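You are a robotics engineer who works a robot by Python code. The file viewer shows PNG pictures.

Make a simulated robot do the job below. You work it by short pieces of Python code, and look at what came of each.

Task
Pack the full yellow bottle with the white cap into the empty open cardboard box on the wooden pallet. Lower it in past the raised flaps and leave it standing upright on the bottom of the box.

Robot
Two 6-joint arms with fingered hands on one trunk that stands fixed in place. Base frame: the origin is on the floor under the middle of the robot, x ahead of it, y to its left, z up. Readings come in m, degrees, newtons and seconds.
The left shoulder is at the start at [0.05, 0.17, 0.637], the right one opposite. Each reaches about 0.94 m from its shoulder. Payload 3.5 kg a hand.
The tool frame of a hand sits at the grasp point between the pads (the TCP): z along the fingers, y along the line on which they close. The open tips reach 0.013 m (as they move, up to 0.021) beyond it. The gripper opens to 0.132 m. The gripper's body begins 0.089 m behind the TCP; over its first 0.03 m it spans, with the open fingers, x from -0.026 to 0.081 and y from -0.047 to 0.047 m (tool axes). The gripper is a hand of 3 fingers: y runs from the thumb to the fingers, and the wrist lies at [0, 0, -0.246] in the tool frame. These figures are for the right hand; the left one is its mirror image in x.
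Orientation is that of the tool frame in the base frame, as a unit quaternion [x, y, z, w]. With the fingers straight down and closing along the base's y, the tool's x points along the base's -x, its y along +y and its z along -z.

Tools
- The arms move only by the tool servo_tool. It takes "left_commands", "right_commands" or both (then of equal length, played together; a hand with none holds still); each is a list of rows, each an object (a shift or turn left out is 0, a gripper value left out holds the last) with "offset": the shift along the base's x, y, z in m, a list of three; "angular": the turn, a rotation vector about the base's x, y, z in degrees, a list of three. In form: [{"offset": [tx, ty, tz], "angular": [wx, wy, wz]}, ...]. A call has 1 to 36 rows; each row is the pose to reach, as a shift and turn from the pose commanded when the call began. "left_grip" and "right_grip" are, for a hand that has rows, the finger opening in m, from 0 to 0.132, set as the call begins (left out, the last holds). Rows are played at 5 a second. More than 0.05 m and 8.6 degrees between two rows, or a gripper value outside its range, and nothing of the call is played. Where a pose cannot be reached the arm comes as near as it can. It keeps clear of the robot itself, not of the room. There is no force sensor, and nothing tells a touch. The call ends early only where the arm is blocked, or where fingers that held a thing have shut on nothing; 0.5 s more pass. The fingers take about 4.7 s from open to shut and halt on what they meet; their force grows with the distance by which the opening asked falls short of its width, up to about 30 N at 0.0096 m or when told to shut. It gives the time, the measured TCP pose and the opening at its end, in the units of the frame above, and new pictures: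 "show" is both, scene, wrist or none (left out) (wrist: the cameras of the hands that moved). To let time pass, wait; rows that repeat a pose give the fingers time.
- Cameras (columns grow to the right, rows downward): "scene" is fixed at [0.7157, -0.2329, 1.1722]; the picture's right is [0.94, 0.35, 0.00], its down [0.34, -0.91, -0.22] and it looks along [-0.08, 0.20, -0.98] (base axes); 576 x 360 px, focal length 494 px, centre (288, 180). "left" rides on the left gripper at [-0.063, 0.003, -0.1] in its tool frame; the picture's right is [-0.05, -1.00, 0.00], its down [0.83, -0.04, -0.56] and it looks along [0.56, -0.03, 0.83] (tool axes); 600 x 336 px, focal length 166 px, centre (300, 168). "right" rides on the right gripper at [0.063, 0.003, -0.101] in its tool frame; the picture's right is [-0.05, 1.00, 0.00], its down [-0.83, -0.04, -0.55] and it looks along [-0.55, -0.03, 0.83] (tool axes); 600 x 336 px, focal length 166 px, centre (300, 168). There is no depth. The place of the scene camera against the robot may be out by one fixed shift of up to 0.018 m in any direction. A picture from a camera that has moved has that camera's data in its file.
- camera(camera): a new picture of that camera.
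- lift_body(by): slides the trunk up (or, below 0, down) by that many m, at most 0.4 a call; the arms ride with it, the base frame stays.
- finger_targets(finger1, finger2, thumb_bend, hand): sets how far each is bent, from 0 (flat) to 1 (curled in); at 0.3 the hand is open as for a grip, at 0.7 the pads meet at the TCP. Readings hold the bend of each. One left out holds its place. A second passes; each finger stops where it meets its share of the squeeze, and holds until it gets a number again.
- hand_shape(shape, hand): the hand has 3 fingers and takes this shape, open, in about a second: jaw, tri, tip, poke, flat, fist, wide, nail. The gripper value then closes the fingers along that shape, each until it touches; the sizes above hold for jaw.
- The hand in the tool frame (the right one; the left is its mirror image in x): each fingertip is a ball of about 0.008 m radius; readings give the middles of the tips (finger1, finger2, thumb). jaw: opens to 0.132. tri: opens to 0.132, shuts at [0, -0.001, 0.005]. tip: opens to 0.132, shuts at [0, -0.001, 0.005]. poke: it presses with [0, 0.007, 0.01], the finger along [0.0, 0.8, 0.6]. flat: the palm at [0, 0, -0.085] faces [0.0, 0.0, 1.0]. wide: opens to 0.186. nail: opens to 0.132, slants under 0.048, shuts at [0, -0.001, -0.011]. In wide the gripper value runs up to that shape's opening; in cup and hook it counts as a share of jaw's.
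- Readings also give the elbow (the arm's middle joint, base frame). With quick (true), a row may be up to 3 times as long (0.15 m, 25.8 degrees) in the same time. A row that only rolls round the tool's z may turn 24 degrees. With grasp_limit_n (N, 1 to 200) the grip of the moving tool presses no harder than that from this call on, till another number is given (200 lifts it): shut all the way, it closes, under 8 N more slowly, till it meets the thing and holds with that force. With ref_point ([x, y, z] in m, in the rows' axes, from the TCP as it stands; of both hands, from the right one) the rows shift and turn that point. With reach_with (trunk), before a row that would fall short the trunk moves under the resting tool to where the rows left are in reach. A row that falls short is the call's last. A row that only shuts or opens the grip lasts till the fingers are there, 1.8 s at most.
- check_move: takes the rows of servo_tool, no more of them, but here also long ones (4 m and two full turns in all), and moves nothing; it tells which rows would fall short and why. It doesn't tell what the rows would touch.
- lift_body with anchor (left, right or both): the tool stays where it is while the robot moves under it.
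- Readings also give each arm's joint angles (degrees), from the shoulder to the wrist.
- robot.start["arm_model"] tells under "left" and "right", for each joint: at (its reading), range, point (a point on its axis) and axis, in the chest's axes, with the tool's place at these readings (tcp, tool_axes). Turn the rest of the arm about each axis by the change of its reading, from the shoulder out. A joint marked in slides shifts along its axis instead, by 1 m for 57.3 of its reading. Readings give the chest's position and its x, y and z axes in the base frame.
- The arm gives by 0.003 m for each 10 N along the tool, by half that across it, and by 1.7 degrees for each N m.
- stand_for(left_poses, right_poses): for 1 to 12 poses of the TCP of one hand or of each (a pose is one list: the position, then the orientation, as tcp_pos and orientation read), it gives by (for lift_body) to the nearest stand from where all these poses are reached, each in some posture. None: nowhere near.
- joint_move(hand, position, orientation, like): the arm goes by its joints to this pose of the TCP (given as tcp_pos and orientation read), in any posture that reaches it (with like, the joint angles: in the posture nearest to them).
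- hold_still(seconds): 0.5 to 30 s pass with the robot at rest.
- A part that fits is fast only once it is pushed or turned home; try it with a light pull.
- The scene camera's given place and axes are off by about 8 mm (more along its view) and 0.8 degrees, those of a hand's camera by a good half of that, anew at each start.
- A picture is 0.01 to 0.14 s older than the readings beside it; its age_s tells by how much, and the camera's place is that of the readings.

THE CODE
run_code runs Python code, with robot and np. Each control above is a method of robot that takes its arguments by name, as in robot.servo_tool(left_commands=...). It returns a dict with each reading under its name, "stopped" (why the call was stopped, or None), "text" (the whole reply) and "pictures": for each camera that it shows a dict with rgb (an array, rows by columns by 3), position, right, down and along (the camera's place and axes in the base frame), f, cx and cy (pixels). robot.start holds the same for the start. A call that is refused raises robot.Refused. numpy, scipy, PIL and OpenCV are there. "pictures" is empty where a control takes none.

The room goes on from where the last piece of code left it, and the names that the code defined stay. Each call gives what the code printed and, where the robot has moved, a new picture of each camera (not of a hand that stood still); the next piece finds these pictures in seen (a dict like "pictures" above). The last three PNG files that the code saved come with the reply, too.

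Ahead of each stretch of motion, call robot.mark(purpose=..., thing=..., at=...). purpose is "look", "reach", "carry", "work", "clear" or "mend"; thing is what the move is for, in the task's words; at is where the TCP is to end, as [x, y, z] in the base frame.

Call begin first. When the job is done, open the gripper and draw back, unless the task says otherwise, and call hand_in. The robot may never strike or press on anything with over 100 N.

Request:
begin()

```text
The code runs in /workdir/runs/start0.
time: 0.0
left_tcp_pos: [0.4731, 0.0992, 0.4572]
left_orientation: [0.0, 1.0, 0.0, 0.001]
left_opening: 0.1321
left_shape: jaw
left_bend: [0.3, 0.3, 0.3]
left_fingertips: [[-0.0124, 0.0738, 0.0049], [0.0122, 0.0746, 0.0048], [0.0003, -0.0749, 0.0039]]
left_joint angles: [-9.4, 99.0, 0.0, 0.8, 0.0, -99.0, 99.4]
left_elbow: [0.376, 0.118, 0.6868]
right_tcp_pos: [0.4836, -0.2698, 0.462]
right_orientation: [0.001, 1.0, 0.001, 0.0]
right_opening: 0.1319
right_shape: jaw
right_bend: [0.3, 0.3, 0.3]
right_fingertips: [[0.0116, 0.0737, 0.0052], [-0.0118, 0.0731, 0.0047], [0.0008, -0.0748, 0.004]]
right_joint angles: [13.0, 99.2, 0.0, 1.7, 0.0, -99.2, -103.0]
right_elbow: [0.3837, -0.2463, 0.6916]
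trunk travel left (down, up): [-0.122, 0.588]
chest position: [0.0015, -0.001, 0.6362]
chest axes: [[1.0, 0.0, -0.0007], [0.0, 1.0, 0.0002], [0.0007, -0.0002, 1.0]]
at 0 s; pictures: scene, right, left
```

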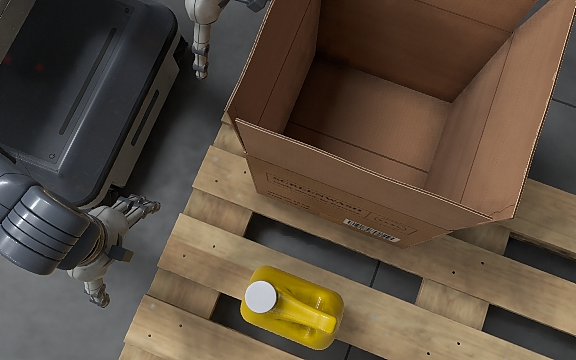

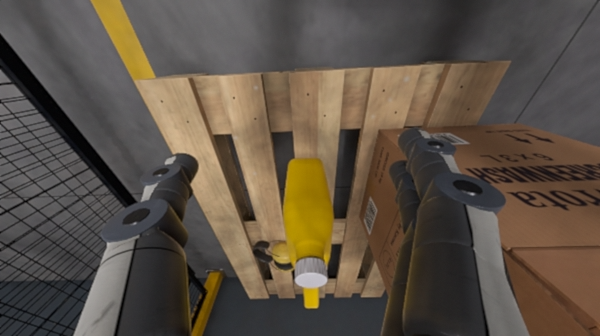

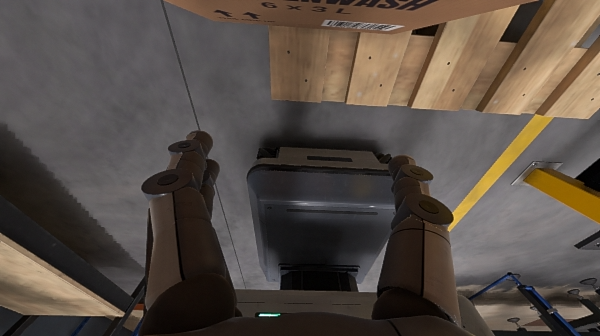

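```python
from PIL import Image
import json
s=robot.start
print(s.keys())
for k,p in s['pictures'].items():
    print(k,{a:b for a,b in p.items() if a!='rgb'})
    im=Image.fromarray(p['rgb']); im.resize((im.width*3,im.height*3),Image.LANCZOS).save(f'{k}0.png')
print(s['arm_model'])
```

```text
dict_keys(['stopped', 'text', 'time', 'left_tcp_pos', 'left_orientation', 'left_opening', 'left_shape', 'left_bend', 'left_fingertips', 'left_joint angles', 'left_elbow', 'right_tcp_pos', 'right_orientation', 'right_opening', 'right_shape', 'right_bend', 'right_fingertips', 'right_joint angles', 'right_elbow', 'trunk travel left (down, up)', 'chest position', 'chest axes', 'pictures', 'arm_model'])
scene {'position': array([ 0.7157, -0.2329,  1.1722]), 'right': array([0.9358, 0.3526, 0.    ]), 'down': array([ 0.3441, -0.9131, -0.2188]), 'along': array([-0.0772,  0.2047, -0.9758]), 'f': 493.6, 'cx': 288.0, 'cy': 180.0, 'age_s': 0.04}
right {'position': array([ 0.4203, -0.2673,  0.5625]), 'right': array([ 5.290e-02,  9.986e-01, -7.000e-04]), 'down': array([ 0.8309, -0.0436,  0.5548]), 'along': array([ 0.554 , -0.0299, -0.832 ]), 'f': 165.9, 'cx': 300.0, 'cy': 168.0, 'age_s': 0.031}
left {'position': array([0.5362, 0.1037, 0.5589]), 'right': array([ 0.0521, -0.9986, -0.0013]), 'down': array([-0.8298, -0.044 ,  0.5564]), 'along': array([-0.5556, -0.0279, -0.8309]), 'f': 165.9, 'cx': 300.0, 'cy': 168.0, 'age_s': 0.018}
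{'left': {'at': [-9.44, 99.02, 0.0, 0.82, 0.0, -99.02, 99.44], 'range': [[-107.0, 107.0], [38.0, 138.0], [0.0, 0.0], [0.0, 16.0], [-164.0, 164.0], [-115.0, 115.0], [-172.0, 172.0]], 'point': [[0.0496, 0.1701, -0.1292], [0.0495, 0.1701, 0.0008], [0.3418, 0.1216, 0.048], [0.3752, 0.116, 0.0534], [0.3752, 0.116, 0.0534], [0.4727, 0.0998, 0.0692], [0.4727, 0.0998, 0.0042]], 'axis': [[-0.0007, 0.0002, 1.0], [-0.164, -0.9865, 0.0001], [0.0, 0.0, 0.0], [0.9741, -0.1619, 0.1576], [-0.9741, 0.1619, -0.1576], [-0.1639, -0.9865, 0.0], [-0.0008, 0.0002, 1.0]], 'slides': [False, False, False, True, False, False, False], 'tcp': [0.4728, 0.0998, -0.1772], 'tool_axes': [[-1.0, 0.0, -0.0008], [0.0, 1.0, -0.0002], [0.0008, -0.0002, -1.0]]}, 'right': {'at': [13.01, 99.19, 0.0, 1.69, 0.0, -99.19, -103.01], 'range': [[-107.0, 107.0], [38.0, 138.0], [0.0, 0.0], [0.0, 16.0], [-164.0, 164.0], [-115.0, 115.0], [-172.0, 172.0]], 'point': [[0.0496, -0.1699, -0.1292], [0.0495, -0.1699, 0.0008], [0.338, -0.2365, 0.049], [0.3856, -0.2475, 0.0569], [0.3856, -0.2475, 0.0569], [0.4818, -0.2698, 0.0729], [0.4818, -0.2698, 0.0079]], 'axis': [[0.0007, -0.0002, -1.0], [-0.2252, -0.9743, 0.0], [0.0, 0.0, 0.0], [0.9617, -0.2223, 0.1604], [0.9617, -0.2223, 0.1604], [-0.2252, -0.9743, 0.0001], [0.0007, -0.0002, -1.0]], 'slides': [False, False, False, True, False, False, False], 'tcp': [0.4819, -0.2698, -0.1734], 'tool_axes': [[-1.0, 0.0, -0.0007], [0.0, 1.0, -0.0002], [0.0007, -0.0002, -1.0]]}}
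at 0 s; pictures: scene0.png, right0.png, left0.png
```

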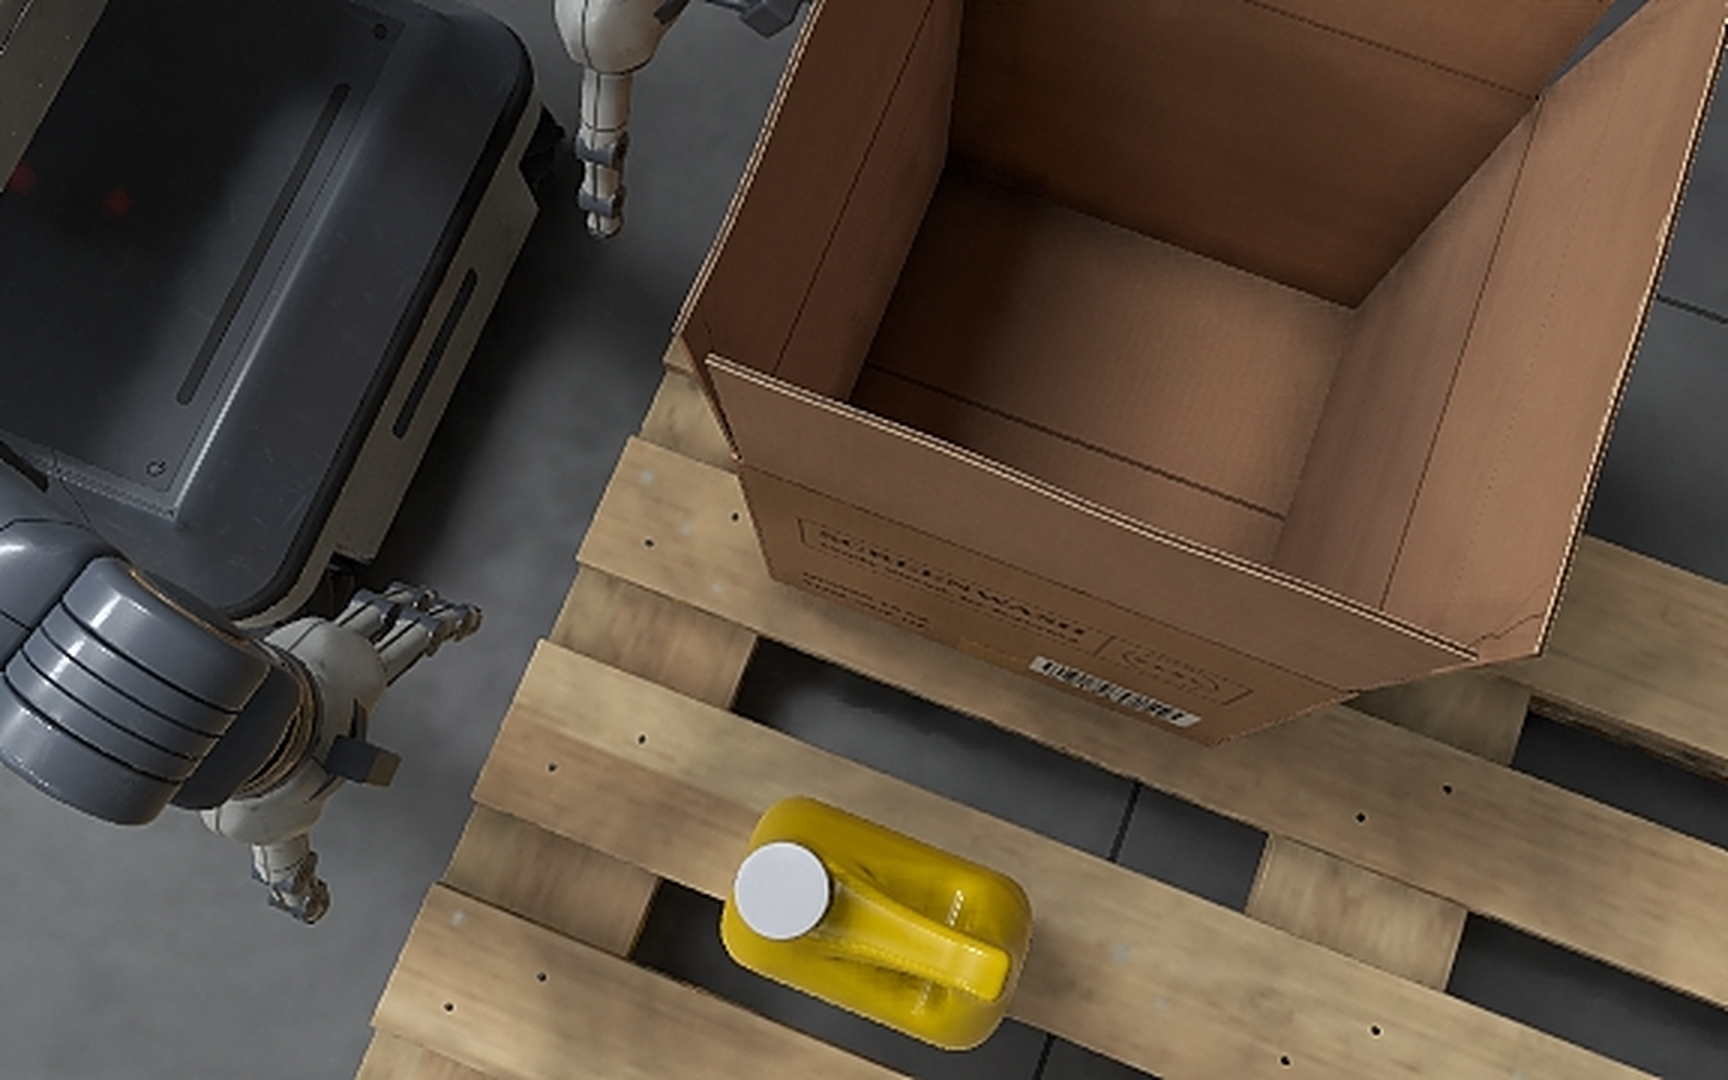

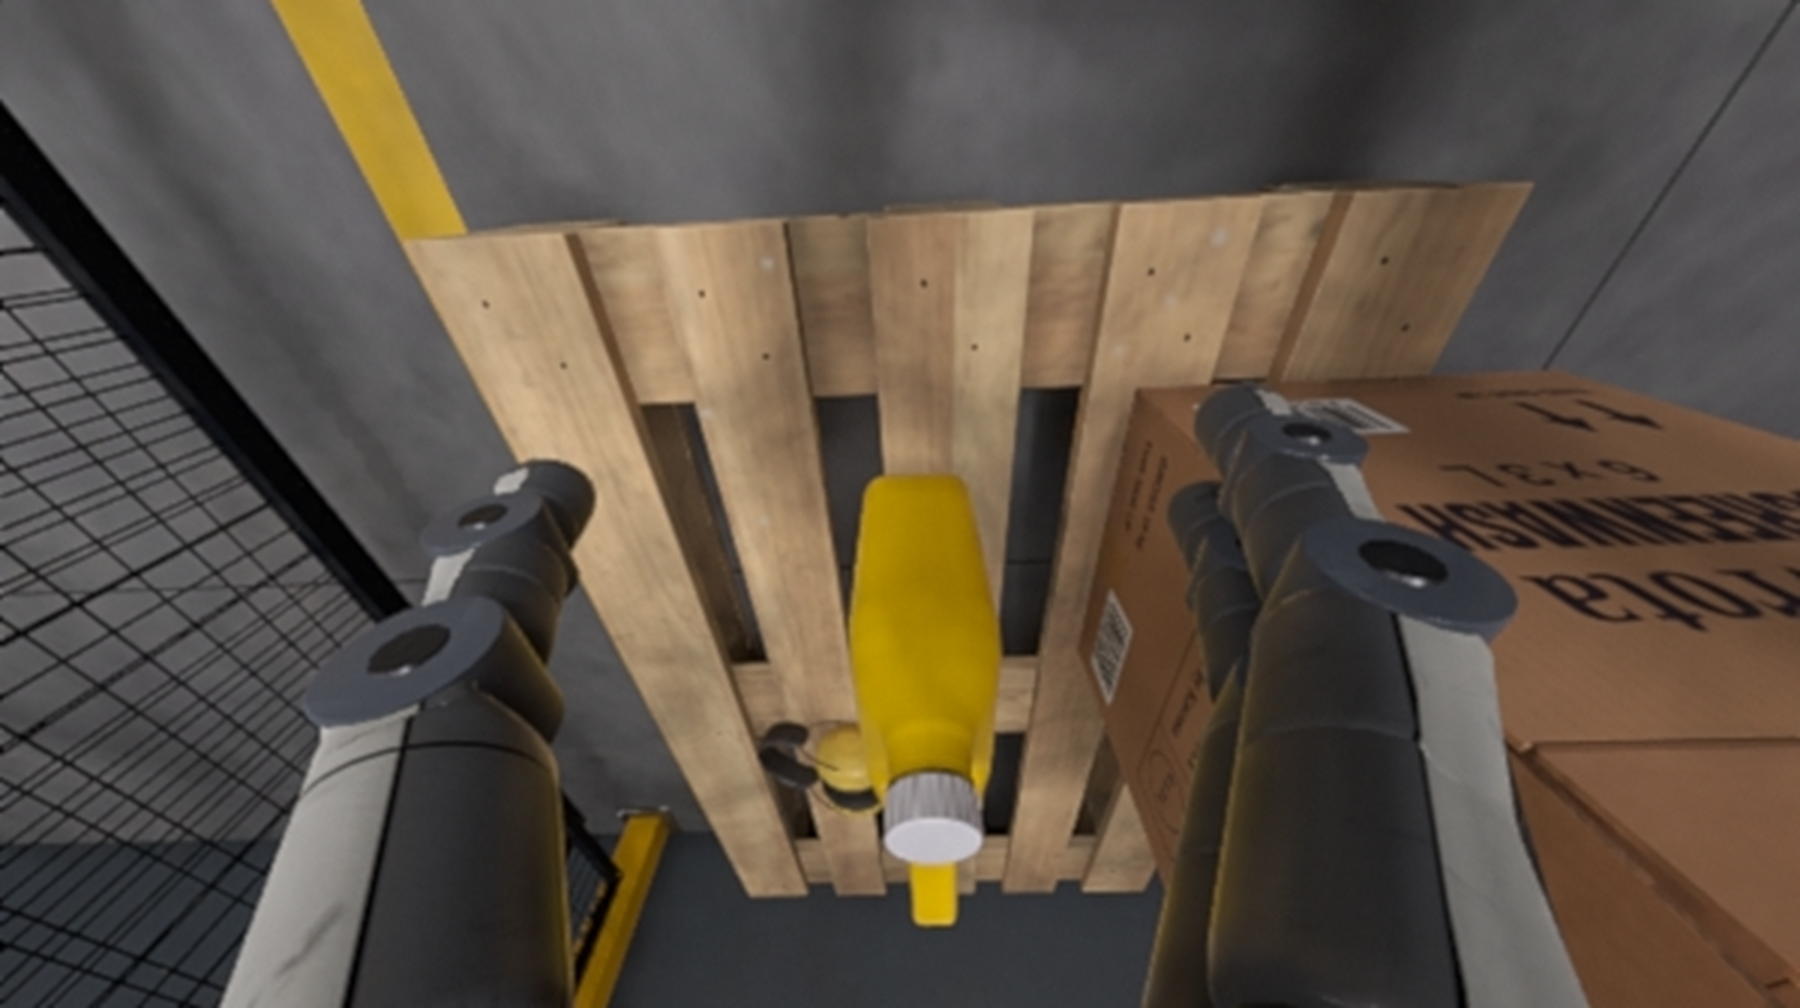

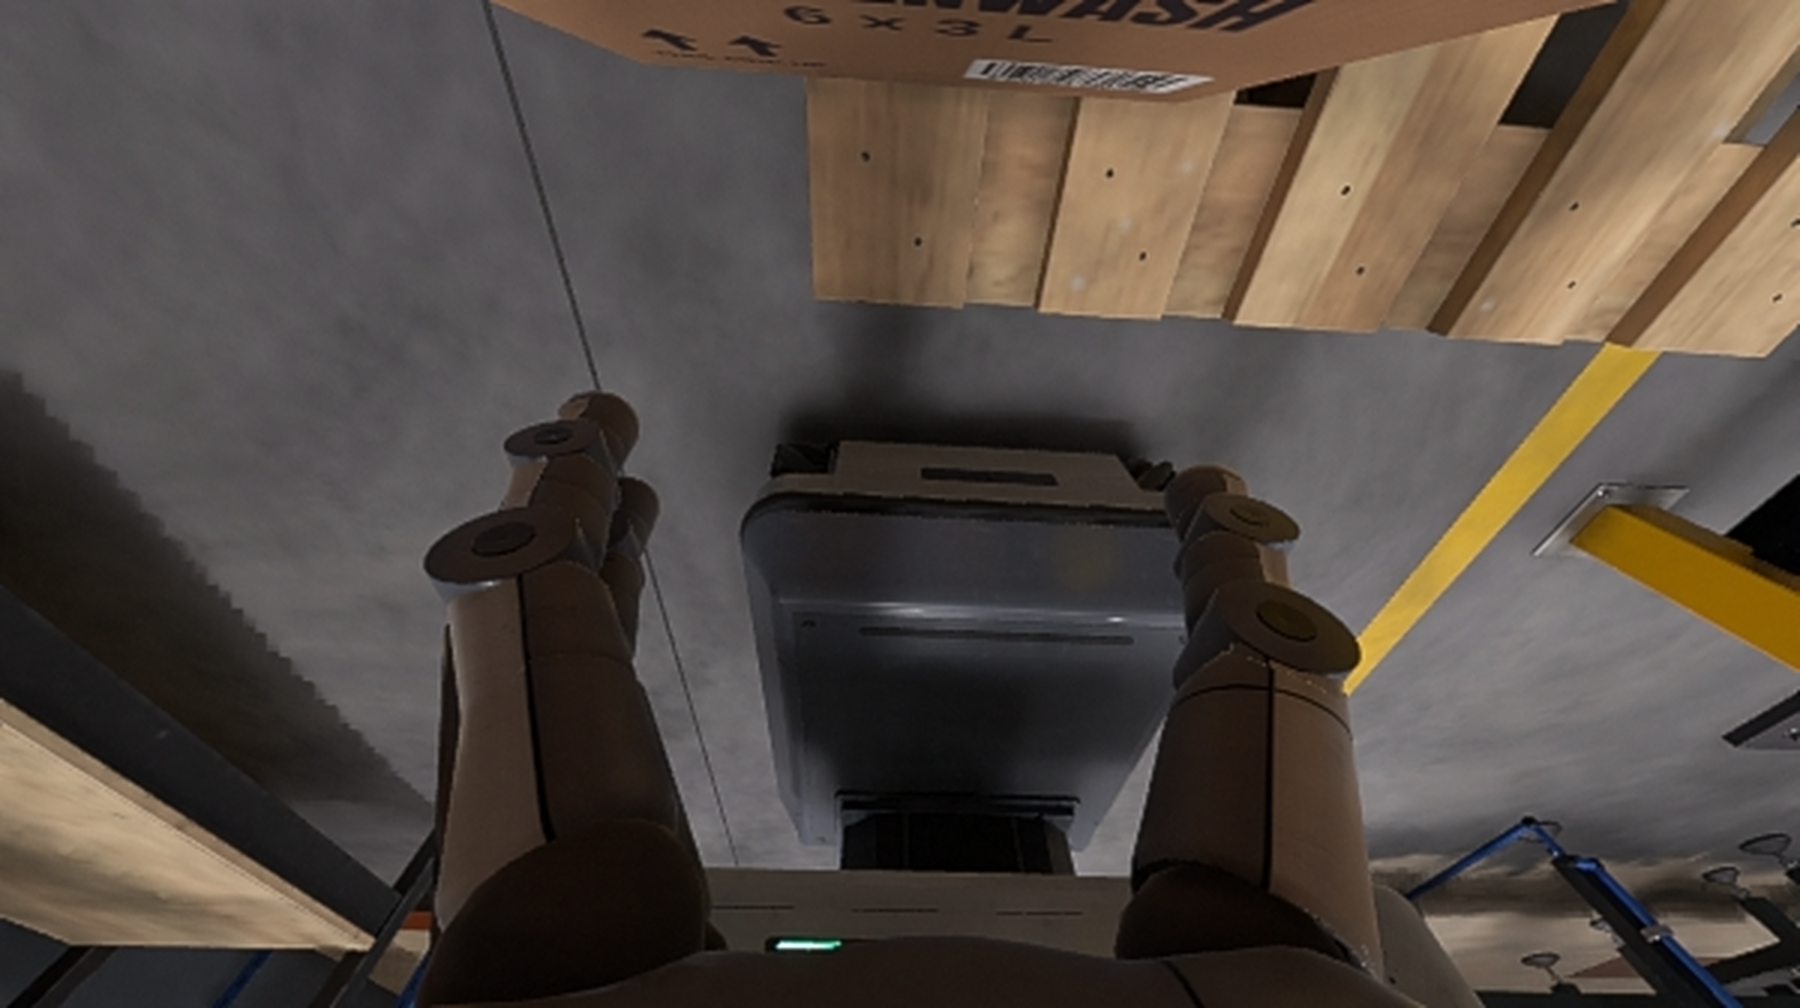

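```python
P0=s['pictures']
def ray(p,uv,k=3):
    u,v=uv[0]/k,uv[1]/k
    d=p['along']+p['right']*(u-p['cx'])/p['f']+p['down']*(v-p['cy'])/p['f']
    return np.array(p['position']),d/np.linalg.norm(d)
def tri(*rs):
    A=np.zeros((3,3));b=np.zeros(3)
    for o,d in rs:
        M=np.eye(3)-np.outer(d,d);A+=M;b+=M@o
    x=np.linalg.solve(A,b)
    return x.round(4),[round(float(np.linalg.norm(np.cross(x-o,d))),4) for o,d in rs]
def atz(r,z):
    o,d=r; return (o+d*(z-o[2])/d[2]).round(4)
def proj(p,X,k=3):
    d=np.array(X)-p['position']; w=d@p['along']
    return np.array([p['cx']+p['f']*(d@p['right'])/w,p['cy']+p['f']*(d@p['down'])/w])*k
S,R,L=P0['scene'],P0['right'],P0['left']
nails=[((649,543),(1151,271),(1142,256)),((735,517),(1187,337),(1109,173)),((552,767),(923,283),(1360,270)),((642,739),(974,347),(1345,189)),((449,1007),(701,293),(1571,285)),((542,977),(765,356),(1574,206))]
for a,b,c in nails:
    print(tri(ray(S,a),ray(R,b),ray(L,c)),tri(ray(S,a),ray(R,b)),tri(ray(R,b),ray(L,c)))
print('cap',tri(ray(S,(782,890)),ray(R,(933,840))))
print('handle end',tri(ray(S,(1003,975)),ray(R,(934,924))))
print('box bottom near right',tri(ray(S,(773,580)),ray(R,(1138,390)),ray(L,(1180,101))))
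print('box top near right',tri(ray(S,(738,460)),ray(R,(1520,745))))
for n,(k,bx) in {'a':('scene',(225,250,365,360)),'b':('right',(250,140,370,320))}.items():
    im=Image.fromarray(P0[k]['rgb']).crop(bx); im.resize((im.width*8,im.height*8),Image.BICUBIC).save(n+'.png')
```

```text
(array([ 0.4931, -0.0772,  0.1481]), [0.0033, 0.0024, 0.0011]) (array([ 0.4929, -0.0747,  0.1414]), [0.0024, 0.0024]) (array([ 0.493 , -0.0791,  0.1467]), [0.0003, 0.0003])
(array([ 0.5433, -0.0378,  0.1498]), [0.0027, 0.0023, 0.0012]) (array([ 0.544 , -0.0362,  0.1464]), [0.0023, 0.0023]) (array([ 0.5434, -0.0393,  0.1488]), [0.0011, 0.0011])
(array([ 0.4917, -0.248 ,  0.1459]), [0.0055, 0.0057, 0.0004]) (array([ 0.4916, -0.2481,  0.1489]), [0.0056, 0.0056]) (array([ 0.4925, -0.253 ,  0.1402]), [0.0013, 0.0013])
(array([ 0.5423, -0.2077,  0.1465]), [0.0048, 0.0052, 0.0006]) (array([ 0.5425, -0.2081,  0.1488]), [0.005, 0.005]) (array([ 0.5436, -0.2116,  0.142 ]), [0.0019, 0.0019])
(array([ 0.4897, -0.4179,  0.1476]), [0.0064, 0.0085, 0.0028]) (array([ 0.49  , -0.4139,  0.1661]), [0.0063, 0.0063]) (array([ 0.4907, -0.4312,  0.1346]), [0.0021, 0.0021])
(array([ 0.5403, -0.3786,  0.1471]), [0.0064, 0.0084, 0.0026]) (array([ 0.5395, -0.3765,  0.1619]), [0.0065, 0.0065]) (array([ 0.5429, -0.3894,  0.1358]), [0.0027, 0.0027])
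cap (array([ 0.6825, -0.26  ,  0.455 ]), [0.0057, 0.0057])
handle end (array([ 0.7929, -0.2604,  0.4546]), [0.0065, 0.0065])
box bottom near right (array([ 0.5846, -0.0708,  0.1539]), [0.0024, 0.0021, 0.0025])
box top near right (array([ 0.5884, -0.0702,  0.4697]), [0.0007, 0.0007])
at 0 s; pictures: a.png, b.png
```

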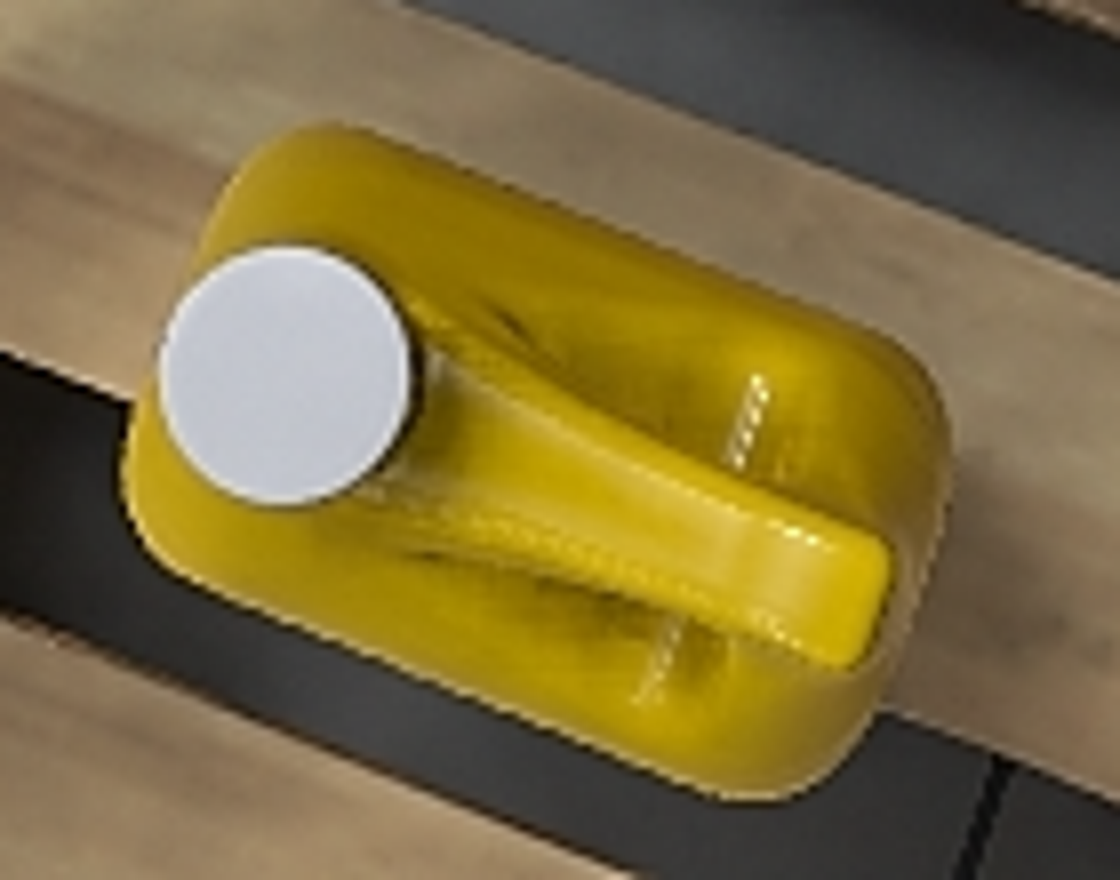

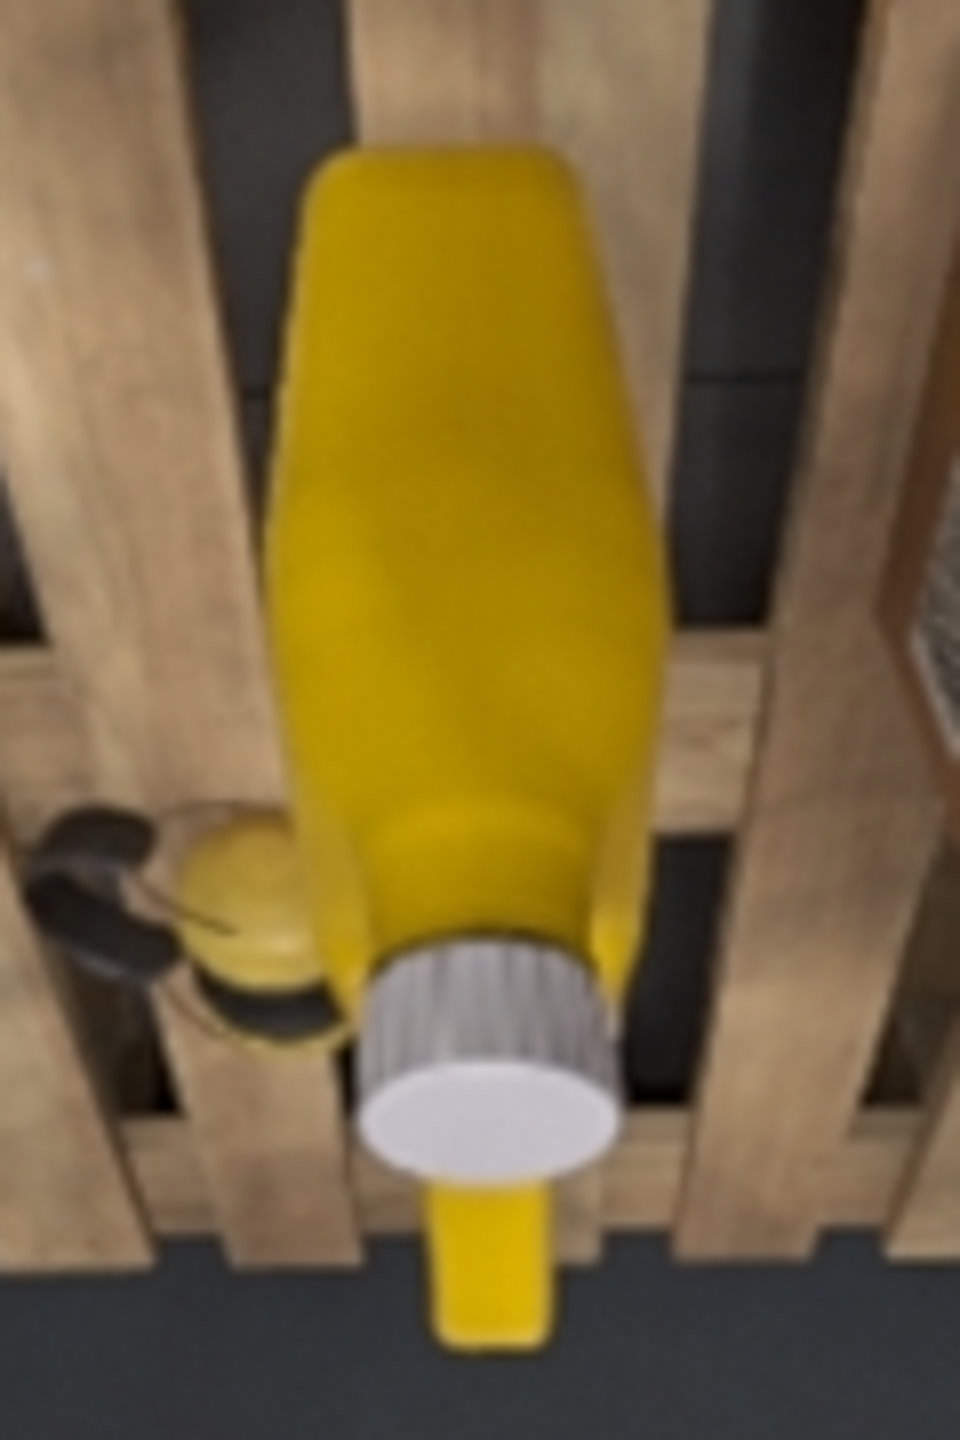

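```python
from scipy.spatial.transform import Rotation as Rot
from scipy.optimize import least_squares
for n,uv in {'bNR':(773,580),'bFR':(1210,746),'bFL':(1357,308),'bNL':(947,160)}.items(): print(n,atz(ray(S,uv),0.148))
for n,uv in {'rNR':(738,460),'rFR':(1360,692),'rFL':(1537,97),'rN':(935,0),'rN2':(778,375),'rL':(1250,0)}.items(): print(n,atz(ray(S,uv),0.468))
for z in (0.58,0.6,0.62,0.64):
    print(z,[tuple(atz(ray(S,uv),z)[:2]) for uv in [(708,358),(1477,657),(675,333),(812,0),(1541,655),(1728,20)]])
def tips(r,h):
    Rm=Rot.from_quat(r[h+'_orientation']).as_matrix()
    return [np.array(r[h+'_tcp_pos'])+Rm@np.array(t) for t in r[h+'_fingertips']]
for h in('right','left'):
    for t in tips(s,h): print(h,t.round(4),proj(S,t).round(),proj(P0[h],t).round())
for n,(k,bx) in {'a':('scene',(0,150,190,320)),'b':('scene',(170,0,300,200)),'c':('right',(440,100,600,336))}.items():
    im=Image.fromarray(P0[k]['rgb']).crop(bx); im.resize((im.width*6,im.height*6),Image.BICUBIC).save(n+'.png')
```

```text
bNR [ 0.5849 -0.0677  0.148 ]
bFR [ 0.9084 -0.07    0.148 ]
bFL [0.912  0.2731 0.148 ]
bNL [0.5898 0.278  0.148 ]
rNR [ 0.5876 -0.0692  0.468 ]
rFR [ 0.9073 -0.0713  0.468 ]
rFL [0.9053 0.2607 0.468 ]
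rN [0.5917 0.203  0.468 ]
rN2 [ 0.59   -0.0212  0.468 ]
rL [0.7481 0.2619 0.468 ]
0.58 [(np.float64(0.5796), np.float64(-0.0583)), (np.float64(0.9169), np.float64(-0.0668)), (np.float64(0.5624), np.float64(-0.0529)), (np.float64(0.56), np.float64(0.1143)), (np.float64(0.9408), np.float64(-0.0569)), (np.float64(0.9449), np.float64(0.2487))]
0.6 [(np.float64(0.5842), np.float64(-0.0642)), (np.float64(0.9101), np.float64(-0.0724)), (np.float64(0.5675), np.float64(-0.059)), (np.float64(0.5653), np.float64(0.1026)), (np.float64(0.9332), np.float64(-0.0629)), (np.float64(0.9372), np.float64(0.2324))]
0.62 [(np.float64(0.5888), np.float64(-0.0701)), (np.float64(0.9033), np.float64(-0.078)), (np.float64(0.5727), np.float64(-0.065)), (np.float64(0.5705), np.float64(0.0908)), (np.float64(0.9256), np.float64(-0.0688)), (np.float64(0.9294), np.float64(0.2162))]
0.64 [(np.float64(0.5934), np.float64(-0.076)), (np.float64(0.8965), np.float64(-0.0836)), (np.float64(0.5779), np.float64(-0.0711)), (np.float64(0.5758), np.float64(0.0791)), (np.float64(0.918), np.float64(-0.0748)), (np.float64(0.9217), np.float64(0.1999))]
right [ 0.4721 -0.1961  0.4569] [425. 620.] [1222.  423.]
right [ 0.4955 -0.1967  0.4574] [468. 638.] [1192.  509.]
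right [ 0.4827 -0.3446  0.4579] [313. 921.] [604. 492.]
left [0.4855 0.173  0.4523] [731.   1.] [589. 416.]
left [0.4609 0.1738 0.4524] [689. -14.] [614. 504.]
left [0.4728 0.0243 0.4533] [602. 231.] [1203.  493.]
at 0 s; pictures: a.png, b.png, c.png
```

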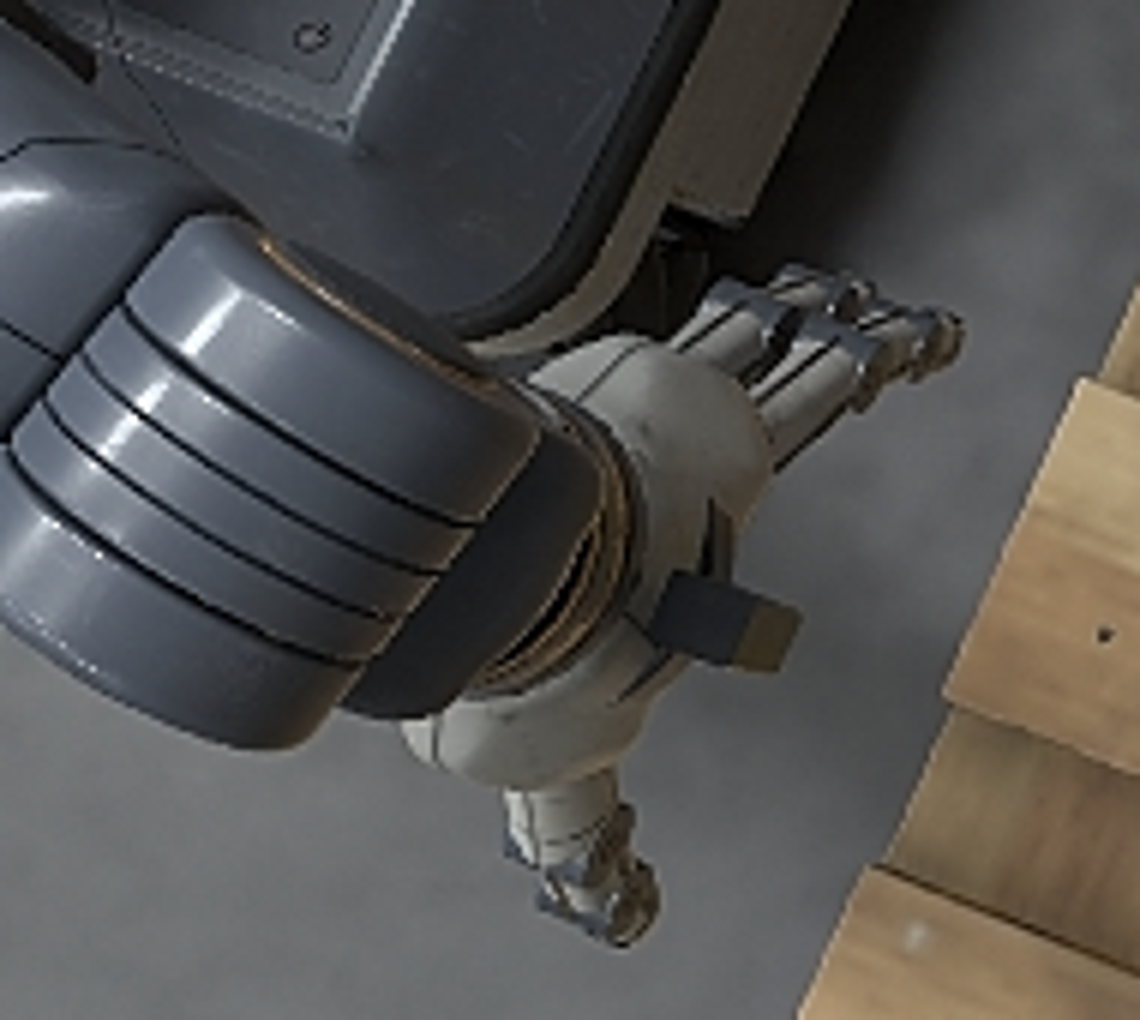

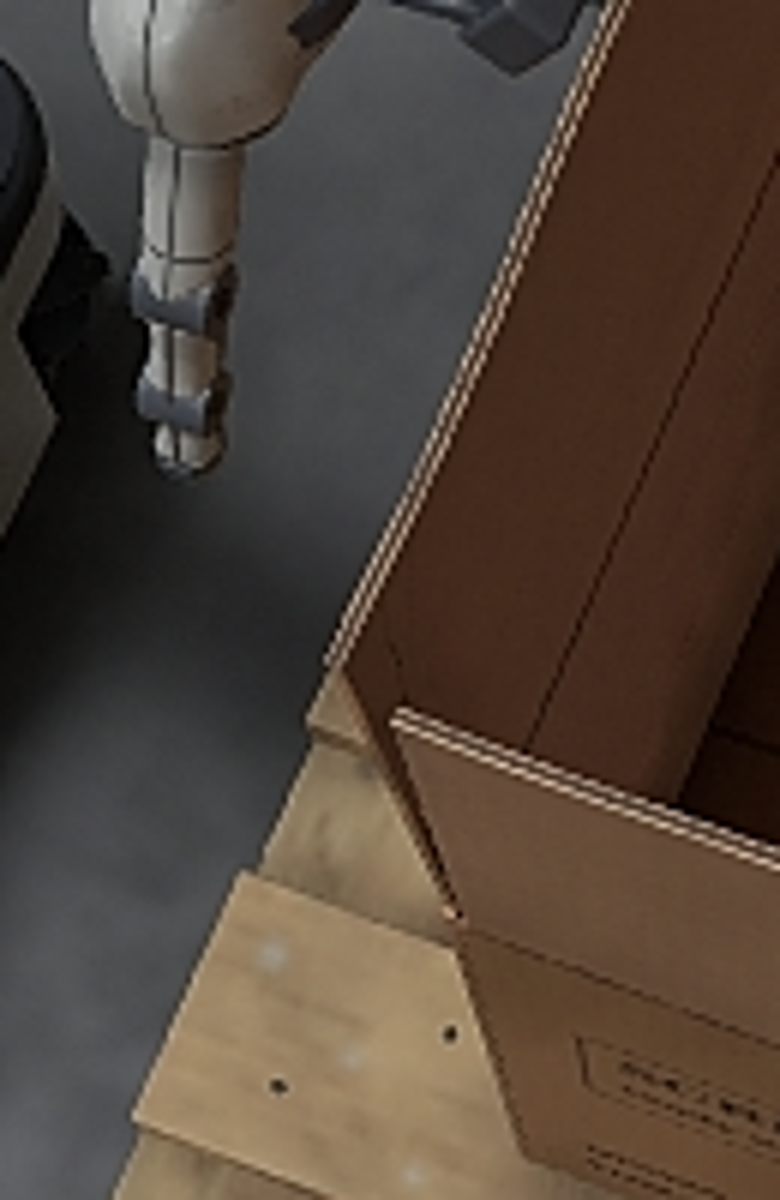

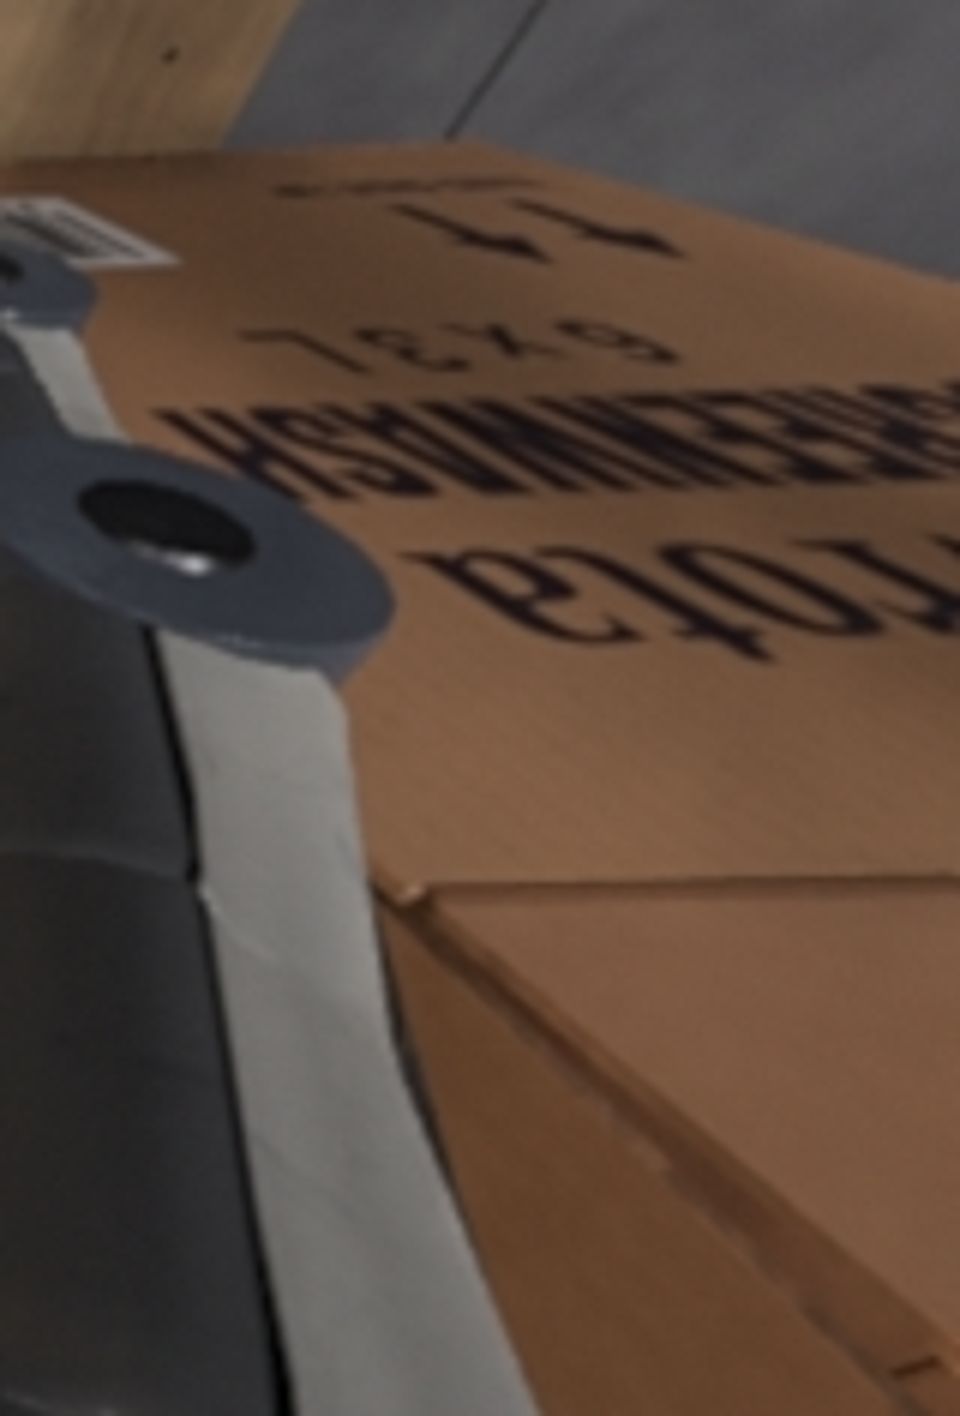

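```python
R0=Rot.from_quat([0,1,0,0])
def ori(tilt,yaw=0): return Rot.from_euler('z',yaw,degrees=True)*Rot.from_euler('y',-tilt,degrees=True)*R0
print(ori(20).as_matrix().round(3))
cmd={h:(np.array(s[h+'_tcp_pos']),Rot.from_quat(s[h+'_orientation'])) for h in('left','right')}
def ease(n):
    t=np.arange(1,n+1)/n; return 0.5-0.5*np.cos(np.pi*t)
def bez(pts,t):
    pts=[np.array(p,float) for p in pts]
    while len(pts)>1: pts=[(1-t)*a+t*b for a,b in zip(pts[:-1],pts[1:])]
    return pts[0]
def rows(h,pts,Rn,n):
    p0,r0=cmd[h]; rv=((Rn if Rn is not None else r0)*r0.inv()).as_rotvec(degrees=True)
    return [{'offset':(bez([p0]+list(pts),t)-p0).tolist(),'angular':(rv*t).tolist()} for t in ease(n)]
pl=[0.655,-0.36,0.455]
rr=rows('right',[[0.56,-0.35,0.46],pl],ori(20,45),12)
ll=rows('left',[[0.472,0.19,0.457],[0.455,0.27,0.457]],None,12)
print(robot.check_move(right_commands=rr,left_commands=ll)['text'])
for z in(0.3,0.34): print([tuple(atz(ray(S,(225+u/8,250+v/8),1),z)[:2]) for u,v in[(620,225),(440,685),(160,340),(925,600)]])
print(atz(ray(R,(250+450/8,140+147/8),1),0.148))
# finger joints in the tool frame
Rm=cmd['right'][1].as_matrix()
for uv,x in[((408,650),.012),((483,517),.011),((1402,562),.024),((1303,432),.023)]:
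    o,d=ray(R,uv);o=Rm.T@(o-cmd['right'][0]);d=Rm.T@d;print((o+d*(x-o[0])/d[0]).round(4))
```

```text
[[-0.94   0.     0.342]
 [ 0.     1.     0.   ]
 [-0.342  0.    -0.94 ]]
every row is in reach
left fingertips at the last pose, as now bent (base frame): [[0.467, 0.344, 0.454], [0.443, 0.344, 0.454], [0.455, 0.195, 0.455]]
right fingertips at the last pose, as now bent (base frame): [[0.595, -0.315, 0.446], [0.61, -0.299, 0.455], [0.708, -0.412, 0.452]]
[(np.float64(0.7317), np.float64(-0.2042)), (np.float64(0.7292), np.float64(-0.3071)), (np.float64(0.6474), np.float64(-0.2619)), (np.float64(0.8194), np.float64(-0.2547))]
[(np.float64(0.731), np.float64(-0.2055)), (np.float64(0.7285), np.float64(-0.3037)), (np.float64(0.6506), np.float64(-0.2606)), (np.float64(0.8146), np.float64(-0.2537))]
[ 0.6638 -0.2624  0.148 ]
[ 0.012  -0.0681 -0.0548]
[ 0.011  -0.0826 -0.0205]
[ 0.024   0.057  -0.0574]
[ 0.023   0.0691 -0.0229]
at 0 s; pictures: scene
```

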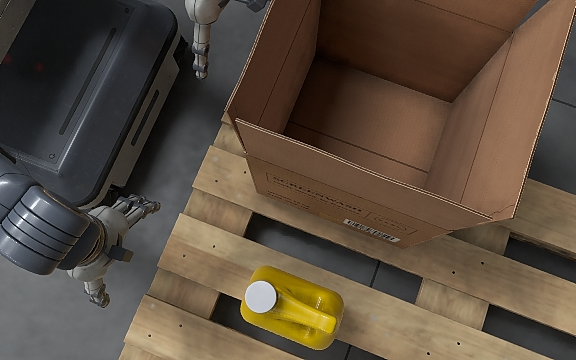

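```python
def go(right=None,left=None,**kw):
    a={}
    if right: a['right_commands']=right
    if left: a['left_commands']=left
    r=robot.servo_tool(**a,**kw)
    for h,x in(('right',right),('left',left)):
        if x:
            if r['stopped']: cmd[h]=(np.array(r[h+'_tcp_pos']),Rot.from_quat(r[h+'_orientation']))
            else: cmd[h]=(cmd[h][0]+np.array(x[-1].get('offset',[0,0,0])),Rot.from_rotvec(x[-1].get('angular',[0,0,0]),degrees=True)*cmd[h][1])
    print(r['text']);return r
def big(p,n,bx=None,k=3):
    im=Image.fromarray(p['rgb'])
    if bx: im=im.crop(bx)
    im.resize((im.width*k,im.height*k),Image.BICUBIC).save(n+'.png')
robot.mark(purpose='reach',thing='yellow bottle',at=pl)
r1=go(rr,ll,show='both')
P1=r1['pictures'];big(P1['right'],'a')
```

```text
time: 3.8
left_tcp_pos: [0.4555, 0.2706, 0.459]
left_orientation: [0.0, 1.0, 0.0, 0.0]
left_opening: 0.1321
left_shape: jaw
left_bend: [0.3, 0.3, 0.3]
left_fingertips: [[-0.0124, 0.0738, 0.0049], [0.0122, 0.0746, 0.0048], [0.0003, -0.0749, 0.0039]]
left_joint angles: [14.0, 99.4, 0.0, 0.2, 0.0, -99.5, 76.0]
left_elbow: [0.3581, 0.2478, 0.6909]
right_tcp_pos: [0.653, -0.3603, 0.4568]
right_orientation: [-0.379, 0.909, 0.068, 0.161]
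right_opening: 0.1319
right_shape: jaw
right_bend: [0.3, 0.3, 0.3]
right_fingertips: [[0.0116, 0.0737, 0.0052], [-0.0118, 0.0731, 0.0047], [0.0008, -0.0748, 0.004]]
right_joint angles: [24.8, 94.9, 0.0, 10.3, 18.9, -87.9, -159.5]
right_elbow: [0.5003, -0.3793, 0.6797]
left joints allow a turn about the tool's z of: [240.0, -90.0]
right joints allow a turn about the tool's z of: [330.0, -10.0]
trunk travel left (down, up): [-0.122, 0.588]
chest position: [0.0016, -0.001, 0.6362]
chest axes: [[1.0, 0.0, -0.0009], [0.0, 1.0, 0.0002], [0.0009, -0.0002, 1.0]]
at 4 s; pictures: scene, right, left, a.png
```

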